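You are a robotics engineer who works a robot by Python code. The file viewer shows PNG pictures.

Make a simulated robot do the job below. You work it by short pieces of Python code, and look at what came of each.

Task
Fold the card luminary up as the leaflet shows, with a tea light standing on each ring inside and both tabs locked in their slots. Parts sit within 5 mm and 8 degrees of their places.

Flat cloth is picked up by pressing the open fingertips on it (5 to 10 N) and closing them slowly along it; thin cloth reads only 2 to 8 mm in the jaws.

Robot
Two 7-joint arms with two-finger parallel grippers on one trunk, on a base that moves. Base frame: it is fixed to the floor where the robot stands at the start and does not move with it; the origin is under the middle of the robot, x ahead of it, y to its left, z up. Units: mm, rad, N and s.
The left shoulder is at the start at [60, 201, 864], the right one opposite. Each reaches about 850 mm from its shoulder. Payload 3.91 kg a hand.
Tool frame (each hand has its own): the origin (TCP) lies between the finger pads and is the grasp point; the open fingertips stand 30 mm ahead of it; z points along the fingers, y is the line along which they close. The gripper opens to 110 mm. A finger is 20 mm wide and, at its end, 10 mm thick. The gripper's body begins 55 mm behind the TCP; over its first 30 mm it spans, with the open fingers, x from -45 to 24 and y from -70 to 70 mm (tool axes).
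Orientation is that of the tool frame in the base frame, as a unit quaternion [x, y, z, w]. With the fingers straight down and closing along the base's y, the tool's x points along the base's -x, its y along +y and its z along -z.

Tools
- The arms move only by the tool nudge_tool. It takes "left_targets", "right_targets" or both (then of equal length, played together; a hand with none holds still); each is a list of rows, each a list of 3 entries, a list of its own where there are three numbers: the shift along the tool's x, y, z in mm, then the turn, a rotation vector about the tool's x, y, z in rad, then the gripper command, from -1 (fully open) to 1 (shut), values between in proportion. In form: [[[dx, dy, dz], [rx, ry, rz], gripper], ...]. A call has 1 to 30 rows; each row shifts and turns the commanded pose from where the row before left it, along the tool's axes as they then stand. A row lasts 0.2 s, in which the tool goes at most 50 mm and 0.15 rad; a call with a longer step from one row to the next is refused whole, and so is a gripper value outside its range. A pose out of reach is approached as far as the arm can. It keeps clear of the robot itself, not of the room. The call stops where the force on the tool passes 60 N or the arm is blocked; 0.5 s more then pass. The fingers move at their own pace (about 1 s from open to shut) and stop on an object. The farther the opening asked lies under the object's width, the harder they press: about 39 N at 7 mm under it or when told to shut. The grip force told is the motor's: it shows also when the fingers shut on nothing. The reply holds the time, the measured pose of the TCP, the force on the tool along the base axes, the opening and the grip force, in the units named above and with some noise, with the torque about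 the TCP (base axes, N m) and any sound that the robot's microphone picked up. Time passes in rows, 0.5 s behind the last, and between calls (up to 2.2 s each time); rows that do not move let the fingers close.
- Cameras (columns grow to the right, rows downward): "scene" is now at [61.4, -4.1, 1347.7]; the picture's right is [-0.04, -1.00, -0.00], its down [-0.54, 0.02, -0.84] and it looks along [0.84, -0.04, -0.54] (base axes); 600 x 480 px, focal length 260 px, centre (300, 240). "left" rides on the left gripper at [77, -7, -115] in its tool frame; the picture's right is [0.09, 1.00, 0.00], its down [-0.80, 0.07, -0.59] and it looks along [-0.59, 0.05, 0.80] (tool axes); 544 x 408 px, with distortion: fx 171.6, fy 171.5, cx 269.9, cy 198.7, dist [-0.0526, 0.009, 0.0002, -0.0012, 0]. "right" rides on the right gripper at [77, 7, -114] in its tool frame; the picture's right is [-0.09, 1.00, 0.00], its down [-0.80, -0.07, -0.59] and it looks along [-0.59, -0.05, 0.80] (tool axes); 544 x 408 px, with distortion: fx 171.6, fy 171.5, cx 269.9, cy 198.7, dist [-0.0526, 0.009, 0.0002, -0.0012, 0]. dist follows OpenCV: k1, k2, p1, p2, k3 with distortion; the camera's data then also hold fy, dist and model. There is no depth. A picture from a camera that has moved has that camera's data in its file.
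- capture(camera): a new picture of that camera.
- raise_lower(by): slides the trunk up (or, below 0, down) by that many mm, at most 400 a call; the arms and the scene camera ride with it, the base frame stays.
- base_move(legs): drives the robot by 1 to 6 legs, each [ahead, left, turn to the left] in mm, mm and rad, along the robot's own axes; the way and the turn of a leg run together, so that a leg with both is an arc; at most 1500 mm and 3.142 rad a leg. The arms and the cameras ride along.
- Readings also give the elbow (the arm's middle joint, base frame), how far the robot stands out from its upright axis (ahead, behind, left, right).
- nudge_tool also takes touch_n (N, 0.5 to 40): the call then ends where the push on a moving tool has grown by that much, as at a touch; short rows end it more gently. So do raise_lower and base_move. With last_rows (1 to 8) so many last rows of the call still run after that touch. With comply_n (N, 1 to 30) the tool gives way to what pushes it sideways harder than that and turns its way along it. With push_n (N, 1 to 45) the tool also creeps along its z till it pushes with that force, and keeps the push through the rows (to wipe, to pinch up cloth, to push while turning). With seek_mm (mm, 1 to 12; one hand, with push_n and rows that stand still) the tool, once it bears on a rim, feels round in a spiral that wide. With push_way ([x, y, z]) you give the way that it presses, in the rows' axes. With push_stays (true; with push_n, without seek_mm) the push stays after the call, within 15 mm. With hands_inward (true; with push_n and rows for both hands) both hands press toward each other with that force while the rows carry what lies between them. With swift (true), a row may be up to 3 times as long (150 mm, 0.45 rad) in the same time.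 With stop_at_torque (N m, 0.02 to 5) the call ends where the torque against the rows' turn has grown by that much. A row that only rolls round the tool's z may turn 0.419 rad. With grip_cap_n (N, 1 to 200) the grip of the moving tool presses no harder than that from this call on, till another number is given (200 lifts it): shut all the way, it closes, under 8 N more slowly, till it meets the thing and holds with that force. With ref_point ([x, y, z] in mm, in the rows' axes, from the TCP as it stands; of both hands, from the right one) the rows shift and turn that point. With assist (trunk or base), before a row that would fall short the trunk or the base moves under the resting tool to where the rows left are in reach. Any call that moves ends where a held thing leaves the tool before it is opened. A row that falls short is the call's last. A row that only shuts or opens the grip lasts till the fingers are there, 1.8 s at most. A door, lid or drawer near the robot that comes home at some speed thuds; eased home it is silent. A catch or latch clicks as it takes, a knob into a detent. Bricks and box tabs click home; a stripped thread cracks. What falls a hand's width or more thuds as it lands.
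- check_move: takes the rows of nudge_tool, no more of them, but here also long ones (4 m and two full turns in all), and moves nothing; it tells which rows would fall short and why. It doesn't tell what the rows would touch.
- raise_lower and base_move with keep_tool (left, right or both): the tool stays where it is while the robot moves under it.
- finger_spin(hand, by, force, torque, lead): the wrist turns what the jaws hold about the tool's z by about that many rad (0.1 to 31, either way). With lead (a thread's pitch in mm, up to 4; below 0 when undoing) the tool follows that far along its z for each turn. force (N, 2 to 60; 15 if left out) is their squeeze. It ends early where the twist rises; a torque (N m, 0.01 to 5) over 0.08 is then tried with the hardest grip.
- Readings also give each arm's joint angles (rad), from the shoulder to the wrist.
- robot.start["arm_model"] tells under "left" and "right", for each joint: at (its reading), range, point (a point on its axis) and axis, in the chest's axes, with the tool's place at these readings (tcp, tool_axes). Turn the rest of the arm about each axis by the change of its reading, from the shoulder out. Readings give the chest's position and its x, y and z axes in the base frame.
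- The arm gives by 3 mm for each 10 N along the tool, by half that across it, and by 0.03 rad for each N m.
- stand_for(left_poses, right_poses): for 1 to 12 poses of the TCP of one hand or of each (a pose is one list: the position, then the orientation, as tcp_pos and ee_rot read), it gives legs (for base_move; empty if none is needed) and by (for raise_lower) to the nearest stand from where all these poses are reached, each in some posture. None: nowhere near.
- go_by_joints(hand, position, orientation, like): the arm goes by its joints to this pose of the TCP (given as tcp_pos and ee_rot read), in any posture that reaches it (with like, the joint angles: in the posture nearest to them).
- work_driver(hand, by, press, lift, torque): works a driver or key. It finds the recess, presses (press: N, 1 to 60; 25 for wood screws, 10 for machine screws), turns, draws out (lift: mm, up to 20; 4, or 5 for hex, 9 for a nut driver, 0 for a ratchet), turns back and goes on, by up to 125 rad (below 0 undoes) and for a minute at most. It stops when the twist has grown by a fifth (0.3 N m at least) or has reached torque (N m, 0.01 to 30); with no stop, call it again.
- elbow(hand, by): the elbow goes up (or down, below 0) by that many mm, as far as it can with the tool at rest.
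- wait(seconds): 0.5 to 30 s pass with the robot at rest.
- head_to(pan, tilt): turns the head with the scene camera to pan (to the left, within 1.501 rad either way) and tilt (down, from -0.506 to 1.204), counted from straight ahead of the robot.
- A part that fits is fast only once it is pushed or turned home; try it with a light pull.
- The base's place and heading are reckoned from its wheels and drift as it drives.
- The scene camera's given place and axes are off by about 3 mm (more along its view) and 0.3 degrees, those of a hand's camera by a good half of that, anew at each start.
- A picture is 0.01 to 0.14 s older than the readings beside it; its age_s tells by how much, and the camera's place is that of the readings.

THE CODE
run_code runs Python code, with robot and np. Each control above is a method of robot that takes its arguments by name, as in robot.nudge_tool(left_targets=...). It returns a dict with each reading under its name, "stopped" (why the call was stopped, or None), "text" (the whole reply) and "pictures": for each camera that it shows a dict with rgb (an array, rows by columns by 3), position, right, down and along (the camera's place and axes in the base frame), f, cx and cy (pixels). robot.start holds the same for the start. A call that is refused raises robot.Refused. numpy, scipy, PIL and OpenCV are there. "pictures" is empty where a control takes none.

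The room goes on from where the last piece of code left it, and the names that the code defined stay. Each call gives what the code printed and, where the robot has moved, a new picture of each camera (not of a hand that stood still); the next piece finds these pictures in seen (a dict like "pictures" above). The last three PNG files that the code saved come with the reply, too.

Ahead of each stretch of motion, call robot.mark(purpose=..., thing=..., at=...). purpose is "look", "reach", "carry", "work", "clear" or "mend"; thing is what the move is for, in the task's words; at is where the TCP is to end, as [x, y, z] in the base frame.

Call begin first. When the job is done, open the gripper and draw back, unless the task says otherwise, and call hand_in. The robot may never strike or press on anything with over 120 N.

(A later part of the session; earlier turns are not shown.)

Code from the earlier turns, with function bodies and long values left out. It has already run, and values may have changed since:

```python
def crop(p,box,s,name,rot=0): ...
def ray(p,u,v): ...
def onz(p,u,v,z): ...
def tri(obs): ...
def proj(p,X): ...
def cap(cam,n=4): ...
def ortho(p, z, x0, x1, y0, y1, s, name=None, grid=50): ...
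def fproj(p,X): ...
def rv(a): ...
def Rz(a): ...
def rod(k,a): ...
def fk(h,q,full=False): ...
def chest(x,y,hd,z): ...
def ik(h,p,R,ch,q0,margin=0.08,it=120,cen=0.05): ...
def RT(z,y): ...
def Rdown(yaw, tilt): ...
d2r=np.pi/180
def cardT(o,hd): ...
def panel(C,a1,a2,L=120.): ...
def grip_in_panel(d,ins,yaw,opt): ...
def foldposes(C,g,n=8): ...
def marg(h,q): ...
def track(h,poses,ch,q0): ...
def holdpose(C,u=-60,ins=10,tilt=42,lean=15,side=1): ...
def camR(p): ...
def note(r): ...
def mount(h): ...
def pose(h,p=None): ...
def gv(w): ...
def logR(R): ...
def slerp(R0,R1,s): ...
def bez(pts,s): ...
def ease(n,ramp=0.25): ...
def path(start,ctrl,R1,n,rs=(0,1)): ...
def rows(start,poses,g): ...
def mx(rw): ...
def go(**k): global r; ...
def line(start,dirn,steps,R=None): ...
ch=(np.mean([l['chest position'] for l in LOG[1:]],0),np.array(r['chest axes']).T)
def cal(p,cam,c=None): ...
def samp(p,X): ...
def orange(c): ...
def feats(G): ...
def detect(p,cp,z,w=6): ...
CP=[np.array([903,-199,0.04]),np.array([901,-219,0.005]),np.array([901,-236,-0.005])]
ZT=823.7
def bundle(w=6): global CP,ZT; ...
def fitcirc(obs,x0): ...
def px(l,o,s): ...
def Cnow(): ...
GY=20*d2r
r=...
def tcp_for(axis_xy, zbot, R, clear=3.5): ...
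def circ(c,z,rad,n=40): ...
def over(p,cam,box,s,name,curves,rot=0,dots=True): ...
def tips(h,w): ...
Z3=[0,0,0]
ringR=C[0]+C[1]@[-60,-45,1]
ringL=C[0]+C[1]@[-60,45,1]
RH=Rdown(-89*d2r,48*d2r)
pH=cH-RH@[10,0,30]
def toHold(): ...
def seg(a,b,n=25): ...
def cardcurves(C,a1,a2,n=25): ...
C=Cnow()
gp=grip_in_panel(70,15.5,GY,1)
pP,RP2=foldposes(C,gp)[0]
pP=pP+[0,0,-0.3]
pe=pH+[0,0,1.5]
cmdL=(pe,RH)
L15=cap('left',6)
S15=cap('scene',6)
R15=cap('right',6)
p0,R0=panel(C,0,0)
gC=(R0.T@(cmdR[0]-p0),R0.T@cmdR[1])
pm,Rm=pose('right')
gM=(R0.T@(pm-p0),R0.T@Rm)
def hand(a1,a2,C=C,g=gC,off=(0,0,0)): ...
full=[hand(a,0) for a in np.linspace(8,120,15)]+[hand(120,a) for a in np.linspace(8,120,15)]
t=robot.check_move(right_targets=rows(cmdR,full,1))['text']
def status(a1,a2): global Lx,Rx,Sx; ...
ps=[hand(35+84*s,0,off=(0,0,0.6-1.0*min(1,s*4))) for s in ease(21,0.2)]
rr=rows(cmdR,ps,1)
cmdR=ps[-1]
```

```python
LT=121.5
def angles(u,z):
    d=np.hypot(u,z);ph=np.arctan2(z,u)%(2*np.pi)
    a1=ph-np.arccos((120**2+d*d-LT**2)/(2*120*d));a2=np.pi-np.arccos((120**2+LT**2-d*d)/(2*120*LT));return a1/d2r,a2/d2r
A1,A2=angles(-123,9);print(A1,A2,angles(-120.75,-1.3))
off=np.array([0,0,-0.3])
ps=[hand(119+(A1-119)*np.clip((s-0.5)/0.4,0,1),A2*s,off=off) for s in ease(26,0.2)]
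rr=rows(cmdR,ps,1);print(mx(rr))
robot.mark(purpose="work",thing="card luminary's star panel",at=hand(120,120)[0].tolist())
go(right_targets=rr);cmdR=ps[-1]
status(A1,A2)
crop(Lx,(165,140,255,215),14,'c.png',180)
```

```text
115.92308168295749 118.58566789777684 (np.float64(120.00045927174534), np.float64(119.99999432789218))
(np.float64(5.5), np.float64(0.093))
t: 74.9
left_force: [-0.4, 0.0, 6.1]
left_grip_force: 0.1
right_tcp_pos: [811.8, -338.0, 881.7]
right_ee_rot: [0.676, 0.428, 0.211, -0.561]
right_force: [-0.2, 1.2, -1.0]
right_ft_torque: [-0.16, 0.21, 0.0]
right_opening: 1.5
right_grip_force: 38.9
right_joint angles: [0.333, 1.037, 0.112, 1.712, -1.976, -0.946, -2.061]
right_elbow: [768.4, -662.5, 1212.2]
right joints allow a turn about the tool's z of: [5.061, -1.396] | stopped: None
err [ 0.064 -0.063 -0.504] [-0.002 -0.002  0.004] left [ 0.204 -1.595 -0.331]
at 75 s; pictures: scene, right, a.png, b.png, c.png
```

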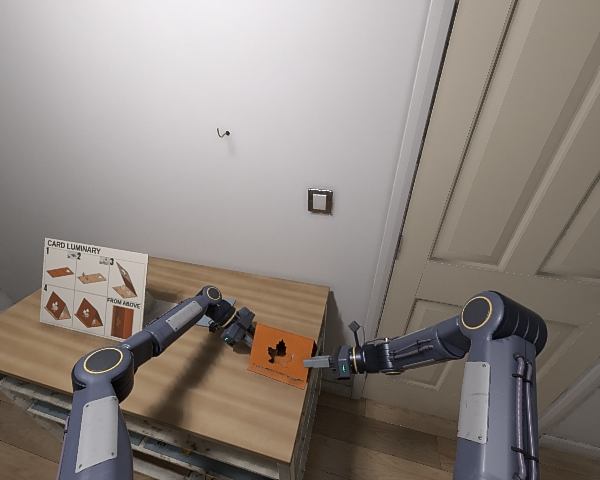

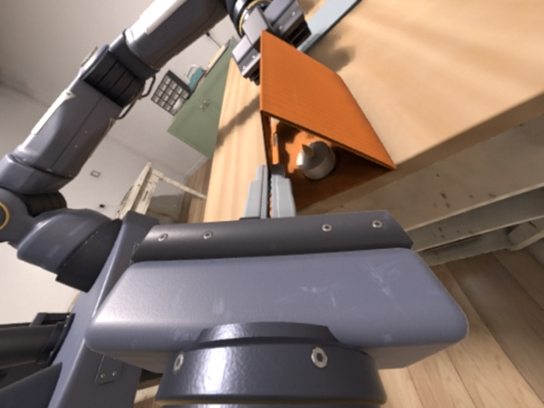

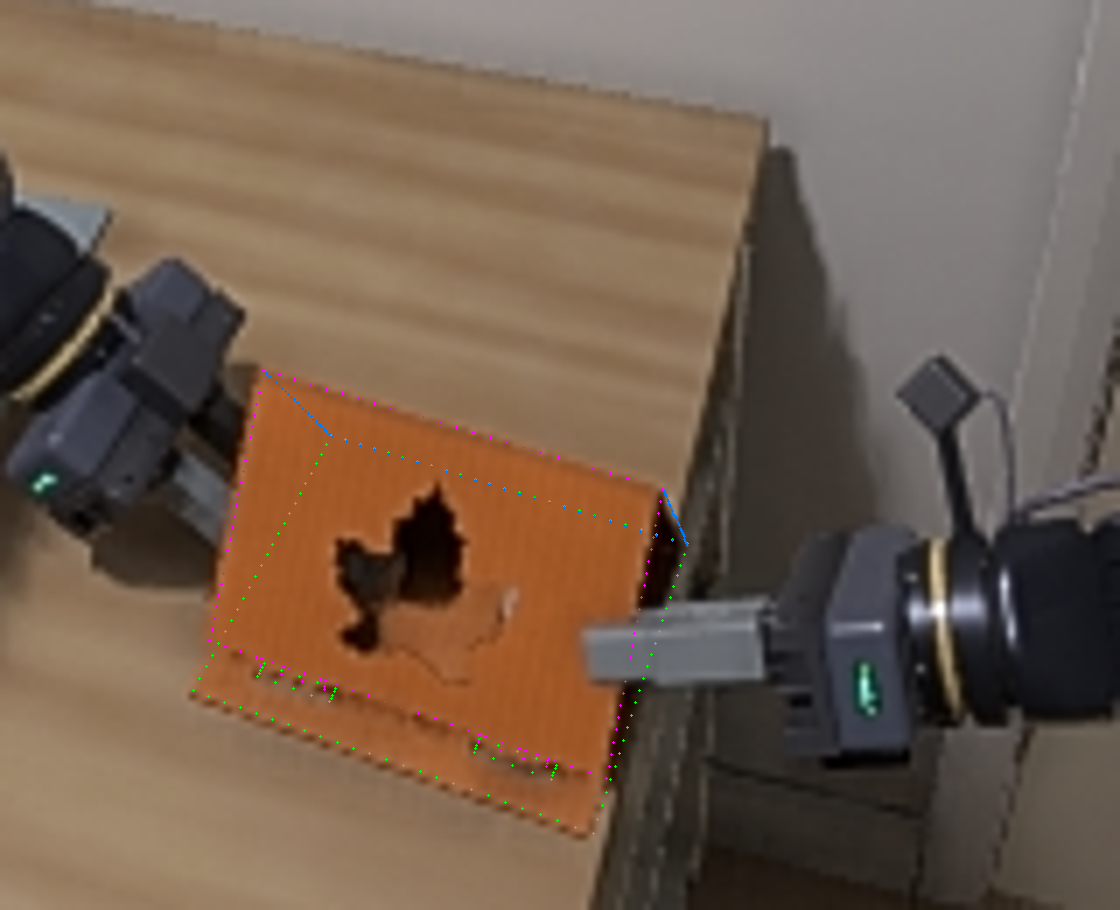

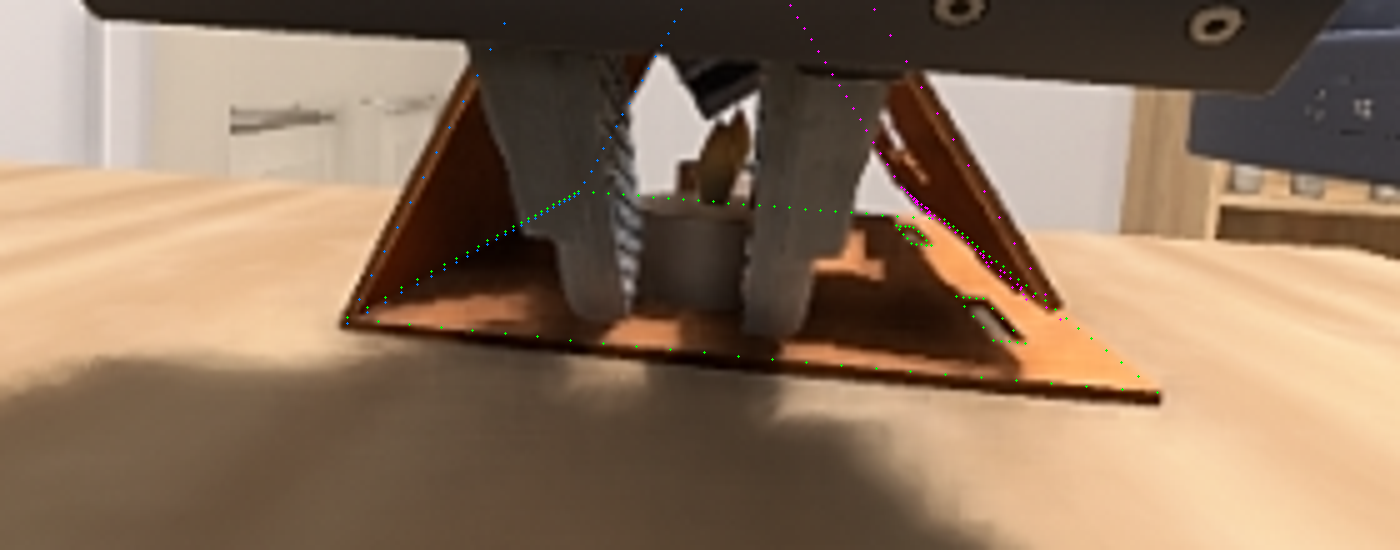

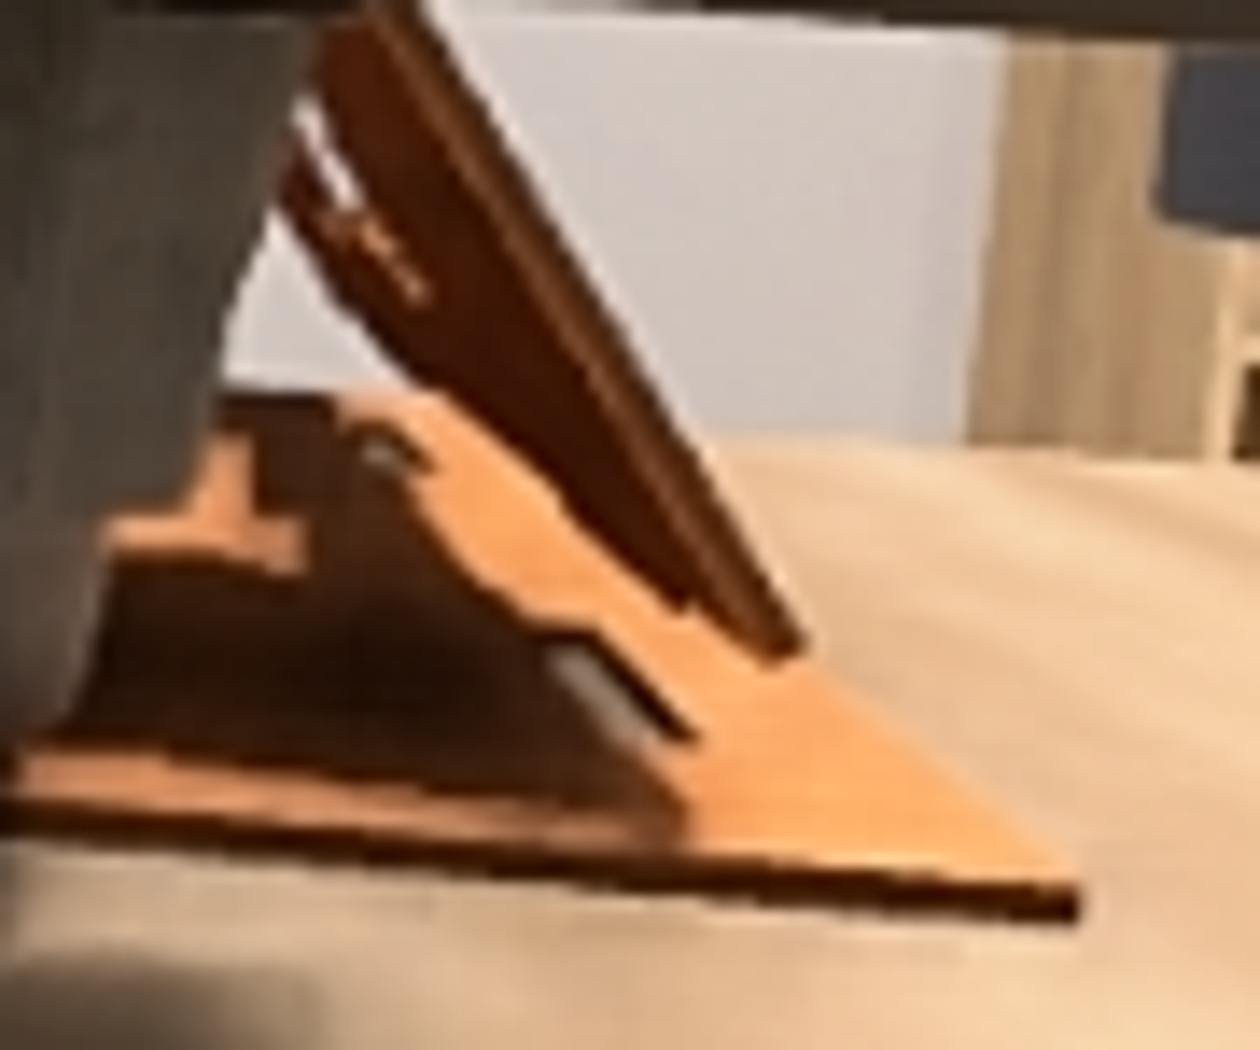

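```python
def onv(p,u,v,vv):
    o,d=ray(p,u,v);o=C[1].T@(o-C[0]);d=C[1].T@d;return (o+d*(vv-o[1])/d[1])
lx=cal(Lx,'left')
f=lambda a,b:(255-a/14,215-b/14)
for vv in (90,):
    print('hinge',onv(lx,410-345/5,230-322/5,vv),'front',onv(lx,*f(1081,906),vv),'edge',onv(lx,*f(791,654),vv))
print('tab',onv(lx,*f(682,613),65),'slot near outer',onv(lx,*f(702,746),67),'slot far',onv(lx,*f(597,633),33))
over(Rx,'right',(220,20,420,220),5,'a.png',cardcurves(C,A1,A2)+[circ(ringR,ZT+18,19.3)])
```

```text
hinge [ 0.422 90.     0.209] front [-138.654   90.      -0.032] edge [-120.314   90.      13.626]
tab [-121.302   65.       9.962] slot near outer [-123.003   67.       1.312] slot far [-124.194   33.       0.59 ]
at 75 s; pictures: a.png
```

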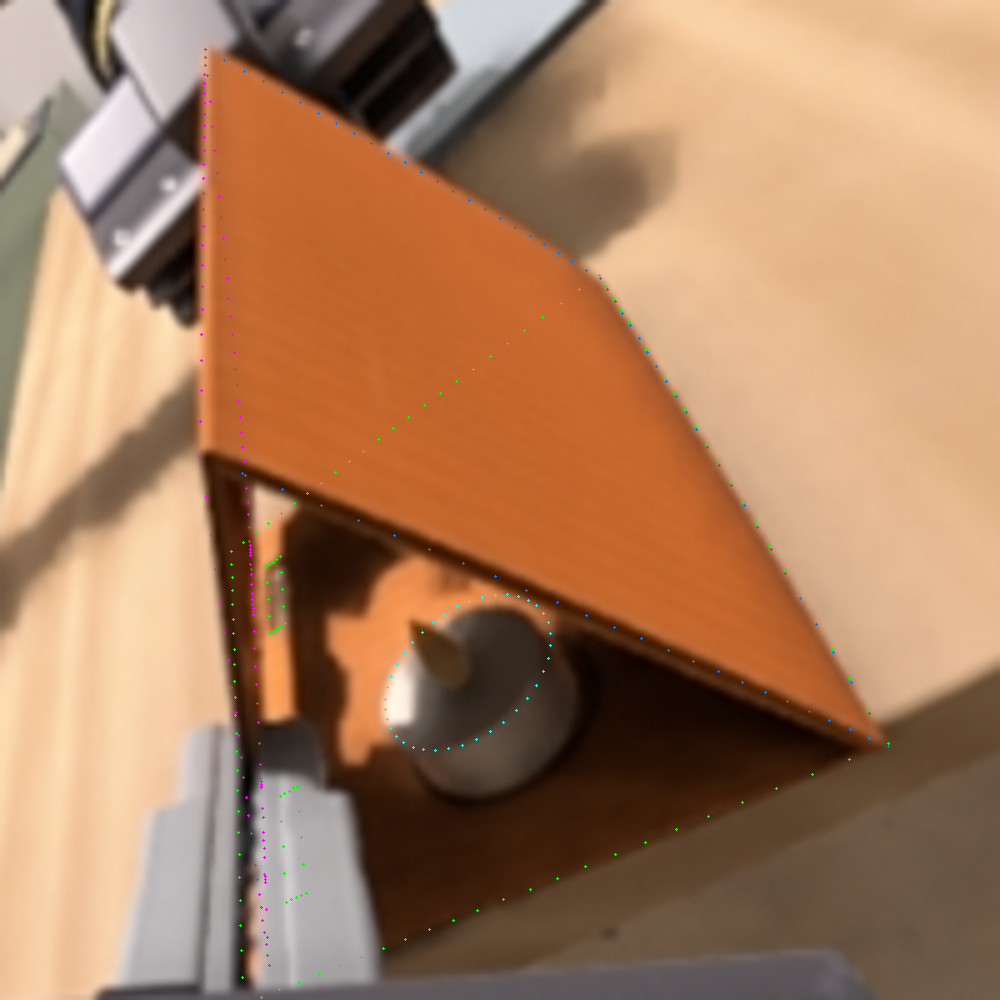

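```python
tipsq=[(-122,6.5),(-121.2,4),(-120.8,2),(-120.8,1),(-120.8,0),(-120.8,-0.8),(-120.9,-1.6),(-121,-2.4),(-121.1,-3.2),(-121.2,-4.0)]
ps=[hand(*angles(*t),off=off) for t in tipsq]
go(right_targets=rows(cmdR,ps,1),touch_n=4)
def tipnow():
    p,R=pose('right');Rp=R@gC[1].T;o=p-Rp@gC[0];return C[1].T@(o+Rp@[LT,0,0]-C[0])
t=tipnow();print('tip',t)
cmdR=ps[-1] if r['stopped'] is None else hand(*angles(-120.9,t[2]+0.5),off=off)
status(120,120)
crop(Lx,(165,140,255,215),14,'c.png',180)
```

```text
t: 77.4
left_force: [-0.3, -0.7, 5.8]
left_grip_force: 0.1
right_tcp_pos: [808.7, -338.1, 873.9]
right_ee_rot: [0.665, 0.455, 0.245, -0.539]
right_force: [0.4, 1.9, -1.4]
right_ft_torque: [-0.07, 0.17, -0.04]
right_opening: 1.5
right_grip_force: 38.7
right_joint angles: [0.353, 1.04, 0.133, 1.747, -1.943, -0.888, -2.206]
right_elbow: [767.9, -665.7, 1209.9]
right joints allow a turn about the tool's z of: [5.236, -1.396]
heard: click, click
stopped in row 10 (right hand): the force on the tool changed by as much as was asked; the commanded pose now lies on the row's line, as far along as the tool got | stopped: stopped in row 10 (right hand): the force on the tool changed by as much as was asked; the commanded pose now lies on the row's line, as far along as the tool got
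tip [-122.238   -0.417   -1.416]
err [-1.865 -0.265  0.358] [-0.002 -0.012  0.001] left [ 0.249 -1.782 -0.339]
at 77 s; pictures: scene, right, a.png, b.png, c.png
```

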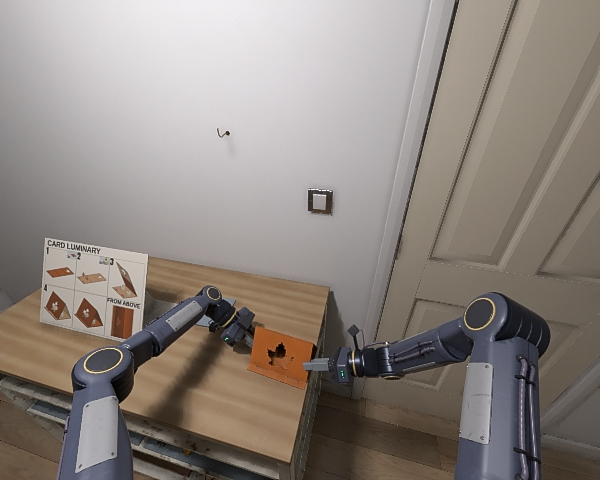

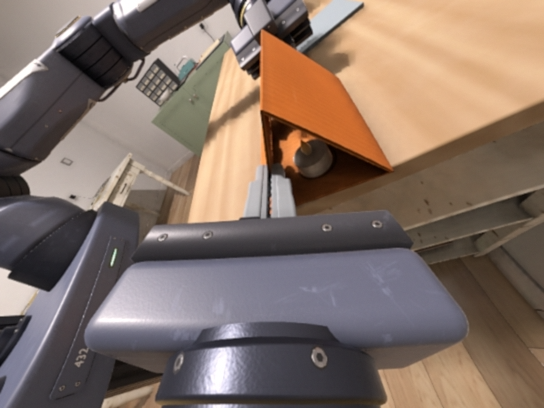

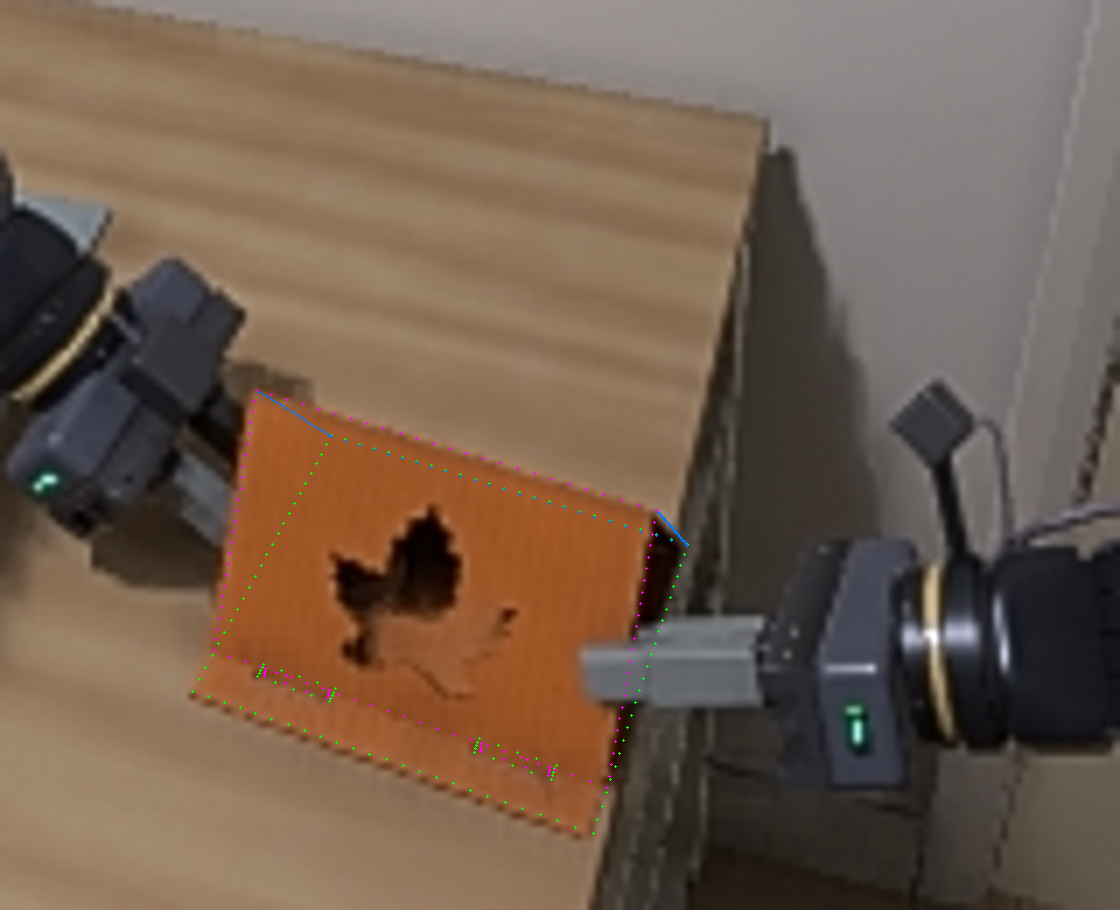

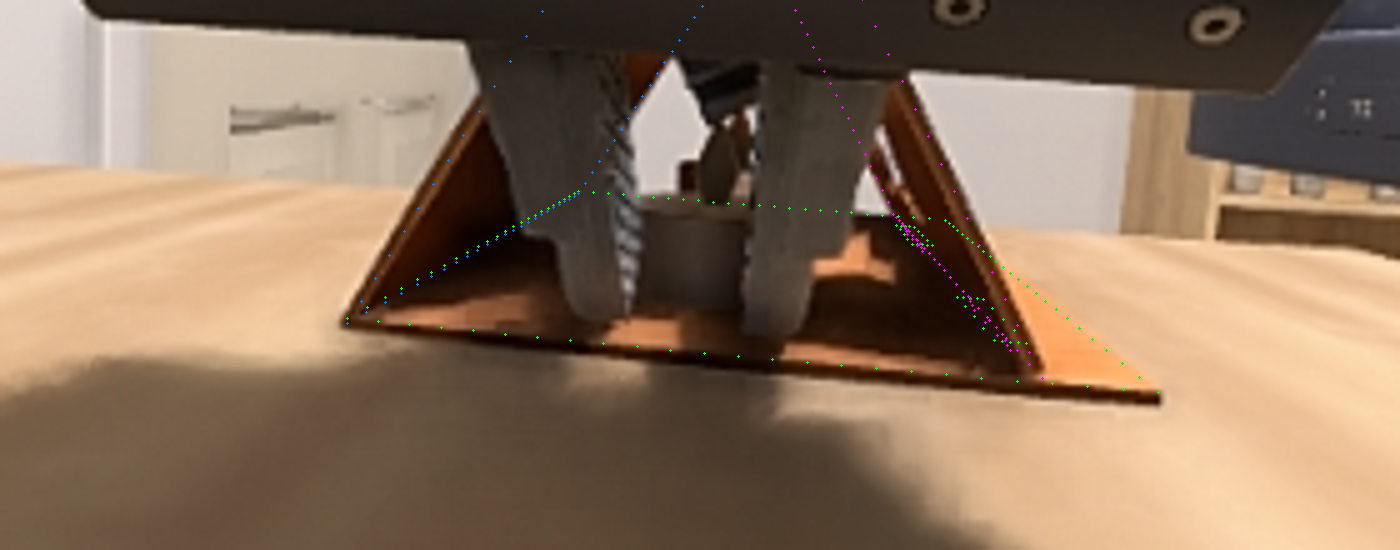

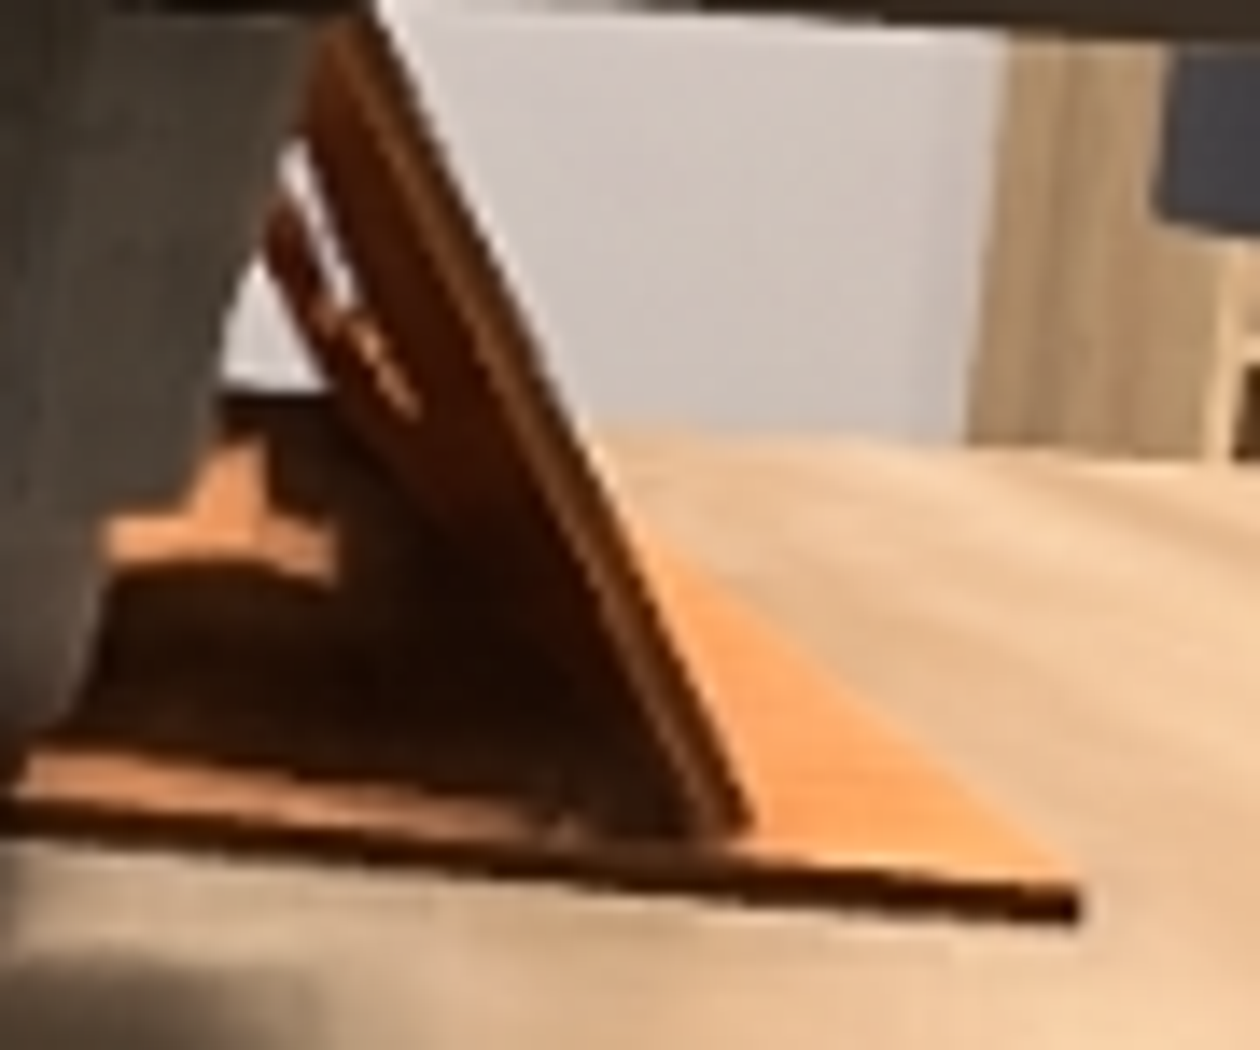

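```python
sR=pose('right');Lock=Lx
robot.mark(purpose="work",thing="tabs in their slots",at=(sR[0]+[0,0,2]).tolist())
go(right_targets=rows(sR,line(sR,[0.15,0,1],[0.5]*7),1),touch_n=2.5)
print(pose('right')[0]-sR[0])
Lx=cap('left',5)
a=np.vstack([Lock['rgb'][140:200,165:255],Lx['rgb'][140:200,165:255]])
crop(dict(rgb=a),(0,0,90,120),10,'c.png',180)
```

```text
t: 79.0
left_force: [0.4, 0.2, 6.6]
left_grip_force: 0.0
right_tcp_pos: [809.1, -338.9, 876.8]
right_ee_rot: [0.666, 0.459, 0.244, -0.535]
right_force: [-0.1, 2.4, -2.9]
right_ft_torque: [-0.47, 0.36, 0.09]
right_opening: 1.5
right_grip_force: 39.0
right_joint angles: [0.346, 1.03, 0.129, 1.749, -1.948, -0.883, -2.197]
right_elbow: [766.1, -665.3, 1213.5]
right joints allow a turn about the tool's z of: [5.236, -1.396] | stopped: None
[ 1.297 -1.505  0.967]
at 79 s; pictures: scene, c.png
```

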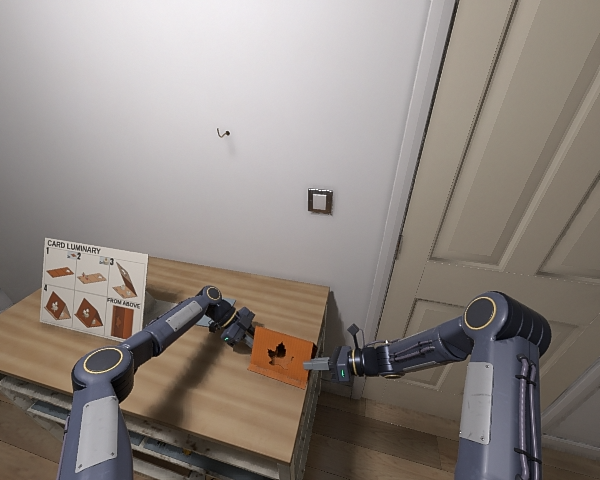

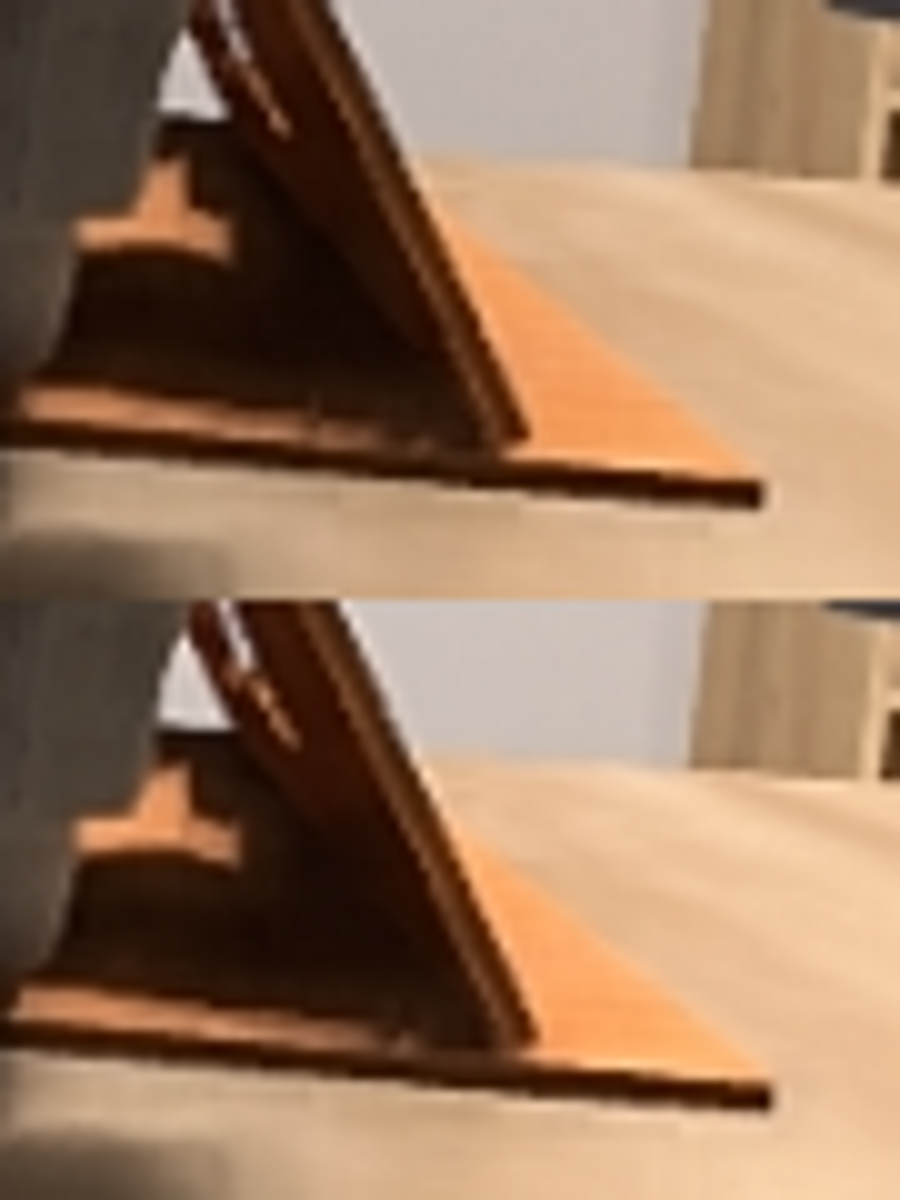

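```python
sR=pose('right');sL=pose('left')
pd=sR[0]+[-0.5,0,-3.4]
piv=np.array([CP[2][0]-0.5,CP[2][1],0]);dv=np.array([CP[0][0],CP[0][1],0])-piv;da=CP[0][2]-CP[2][2]
psR=[(sR[0]+(pd-sR[0])*s,sR[1]) for s in (0.5,1,1,1,1,1,1)]+[(piv+Rz(da*s)@(pd-piv)+dv*s,Rz(da*s)@sR[1]) for s in ease(10,0.35)]
pLe=sL[0]+[-3,100,45];RLe=Rdown(-87*d2r,38*d2r)
psL=[sL,sL]+path(sL,[sL[0]+[0,14,12],sL[0]+[0,60,28],pLe],RLe,13,rs=(0.3,1));psL+=[psL[-1]]*2
rl=rows(sL,psL,gv(20));rr=rows(sR,psR,1);print(mx(rl),mx(rr))
print([round(float((a[0]+a[1]@[-10,0,30])[1]-(b[0][1]-pd[1]))+146.5) for a,b in zip(psL,psR)])
qs,w=track('left',psL,ch,r['left_joint angles']);pts=fk('left',qs[-1],True)[2];print(qs[-1],w,ch[0]+pts[[3,5]]@ch[1].T)
t=robot.check_move(left_targets=rl,right_targets=rr)['text'];print(t);assert 'every row' in t
robot.mark(purpose="carry",thing="card luminary",at=psR[-1][0].tolist())
go(left_targets=rl,right_targets=rr);cmdR=psR[-1];cmdL=psL[-1]
C0=C;C=cardT([CP[0][0],CP[0][1],ZT-1],CP[0][2])
status(120,120)
```

```text
(np.float64(12.4), np.float64(0.025)) (np.float64(4.3), np.float64(0.008))
[-24, -24, -23, -20, -14, -7, 2, 10, 19, 26, 34, 42, 49, 52, 52, 49, 48]
[ 0.402  1.272  0.646  0.693 -0.353  1.505 -1.888] 0.00295780557268864 [[ 539.386    5.296 1133.323]
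 [ 831.448   84.354 1057.328]]
every row is in reach
t: 82.8
left_tcp_pos: [838.6, -40.7, 893.1]
left_ee_rot: [0.654, 0.684, -0.223, 0.233]
left_force: [0.2, 0.5, 0.1]
left_ft_torque: [-0.02, -0.01, -0.03]
left_opening: 19.7
left_grip_force: 0.0
left_joint angles: [0.468, 1.332, 0.909, 0.696, -0.607, 1.546, -1.813]
left_elbow: [528.3, 14.6, 1108.4]
right_tcp_pos: [821.5, -309.5, 874.9]
right_ee_rot: [0.651, 0.477, 0.237, -0.541]
right_force: [1.2, -1.4, 2.1]
right_ft_torque: [-0.06, 0.1, 0.05]
right_opening: 1.5
right_grip_force: 38.7
right_joint angles: [0.281, 1.086, 0.129, 1.637, -1.986, -0.906, -2.128]
right_elbow: [774.1, -641.1, 1201.5]
left joints allow a turn about the tool's z of: [1.222, -5.061]
right joints allow a turn about the tool's z of: [5.061, -1.396] | stopped: None
err [0.565 0.159 3.068] [ 0.009 -0.012 -0.006] left [-4.366 98.602 42.242]
at 83 s; pictures: scene, right, left, a.png, b.png
```

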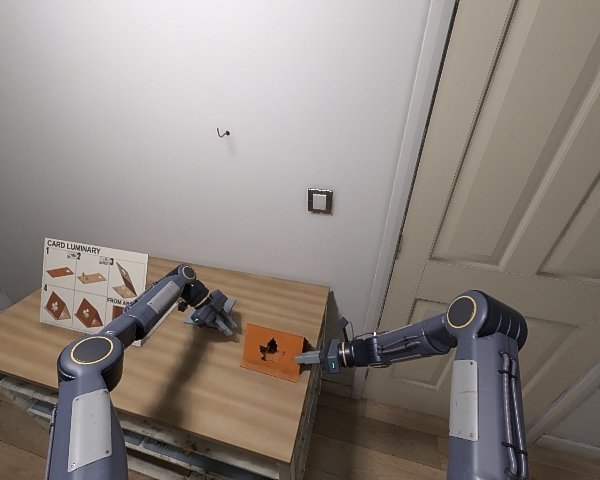

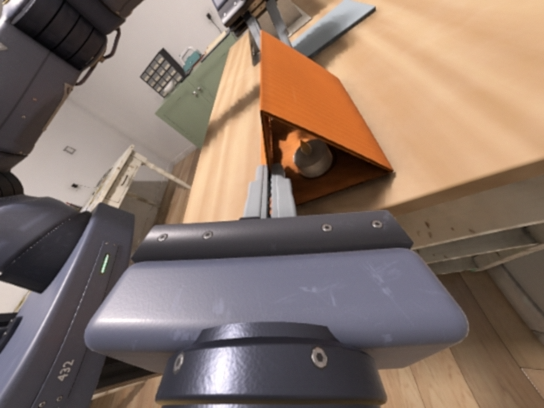

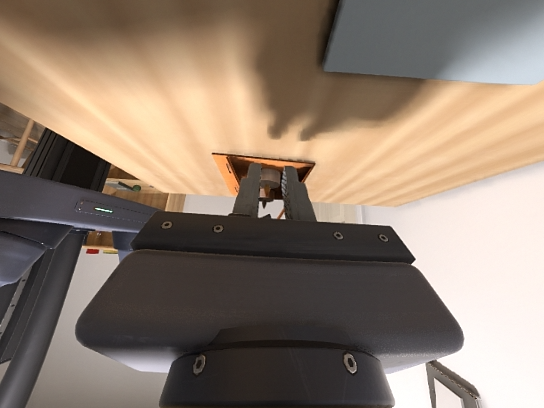

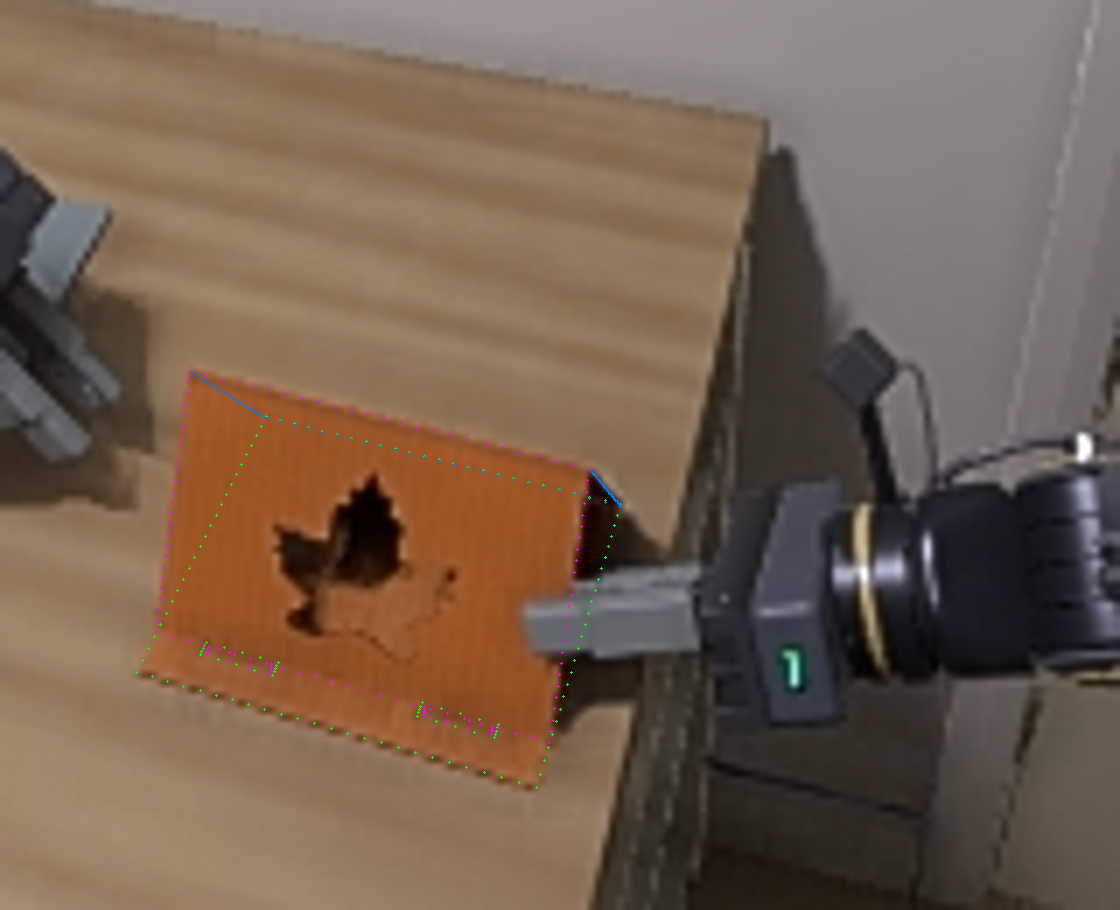

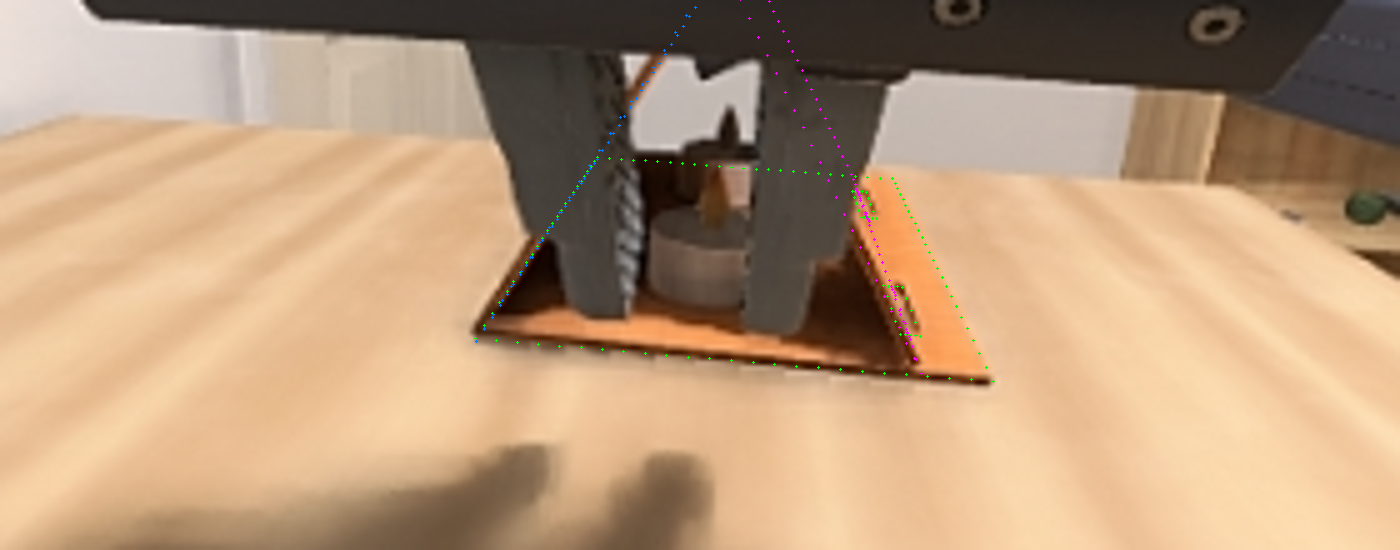

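```python
sR=pose('right');sL=pose('left')
psR=[sR]*3+line(sR,-sR[1][:,2],[3,7,12,16,18,18,16,12,8,4,2])
psL=[sL]*3+path(sL,[sL[0]+[-4,10,55]],Rdown(-87*d2r,32*d2r),11)
rr=rows(sR,psR,[gv(18)]*8+[-1]*6);rl=rows(sL,psL,[gv(20)]*3+list(np.linspace(gv(30),-1,8))+[-1]*3)
robot.mark(purpose="clear",thing="card luminary",at=psR[-1][0].tolist())
go(left_targets=rl,right_targets=rr)
Lx=cap('left',8);Sx=cap('scene',6);Rx=cap('right',8)
rR=C[0]+C[1]@[-60,-45,1];rL=C[0]+C[1]@[-60,45,1]
def bright(p): q=dict(p);q['rgb']=(255*(p['rgb']/255.)**0.55).astype(np.uint8);return q
def boxat(p,cam,X,w,h): u,v=fproj(cal(p,cam),X)[0].round().astype(int);return (u-w,v-h,u+w,v+h)
over(bright(Lx),'left',boxat(Lx,'left',rL+[0,0,25],65,45),10,'a.png',[],180)
over(bright(Rx),'right',boxat(Rx,'right',rR+[0,0,25],50,50),10,'b.png',[])
over(Sx,'scene',(220,300,340,400),9,'c.png',[])
print(boxat(Lx,'left',rL+[0,0,25],65,45),boxat(Rx,'right',rR+[0,0,25],50,50))
```

```text
t: 87.2
left_tcp_pos: [834.4, -33.3, 948.2]
left_ee_rot: [0.662, 0.697, -0.189, 0.199]
left_force: [0.7, -0.5, 0.1]
left_ft_torque: [0.02, -0.01, 0.0]
left_opening: 109.6
left_grip_force: 0.1
left_joint angles: [0.445, 1.197, 0.888, 0.763, -0.62, 1.566, -1.74]
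left_elbow: [521.1, 15.2, 1151.7]
right_tcp_pos: [846.1, -417.9, 910.4]
right_ee_rot: [0.653, 0.477, 0.233, -0.541]
right_force: [0.3, 0.4, -0.3]
right_ft_torque: [-0.02, 0.03, -0.02]
right_opening: 109.4
right_grip_force: 0.0
right_joint angles: [0.41, 0.915, 0.019, 1.646, -2.145, -1.136, -2.037]
right_elbow: [749.2, -690.9, 1239.6]
left joints allow a turn about the tool's z of: [1.396, -5.061]
right joints allow a turn about the tool's z of: [5.061, -1.396] | stopped: None
(np.int64(204), np.int64(123), np.int64(334), np.int64(213)) (np.int64(244), np.int64(72), np.int64(344), np.int64(172))
at 87 s; pictures: scene, right, left, a.png, b.png, c.png
```

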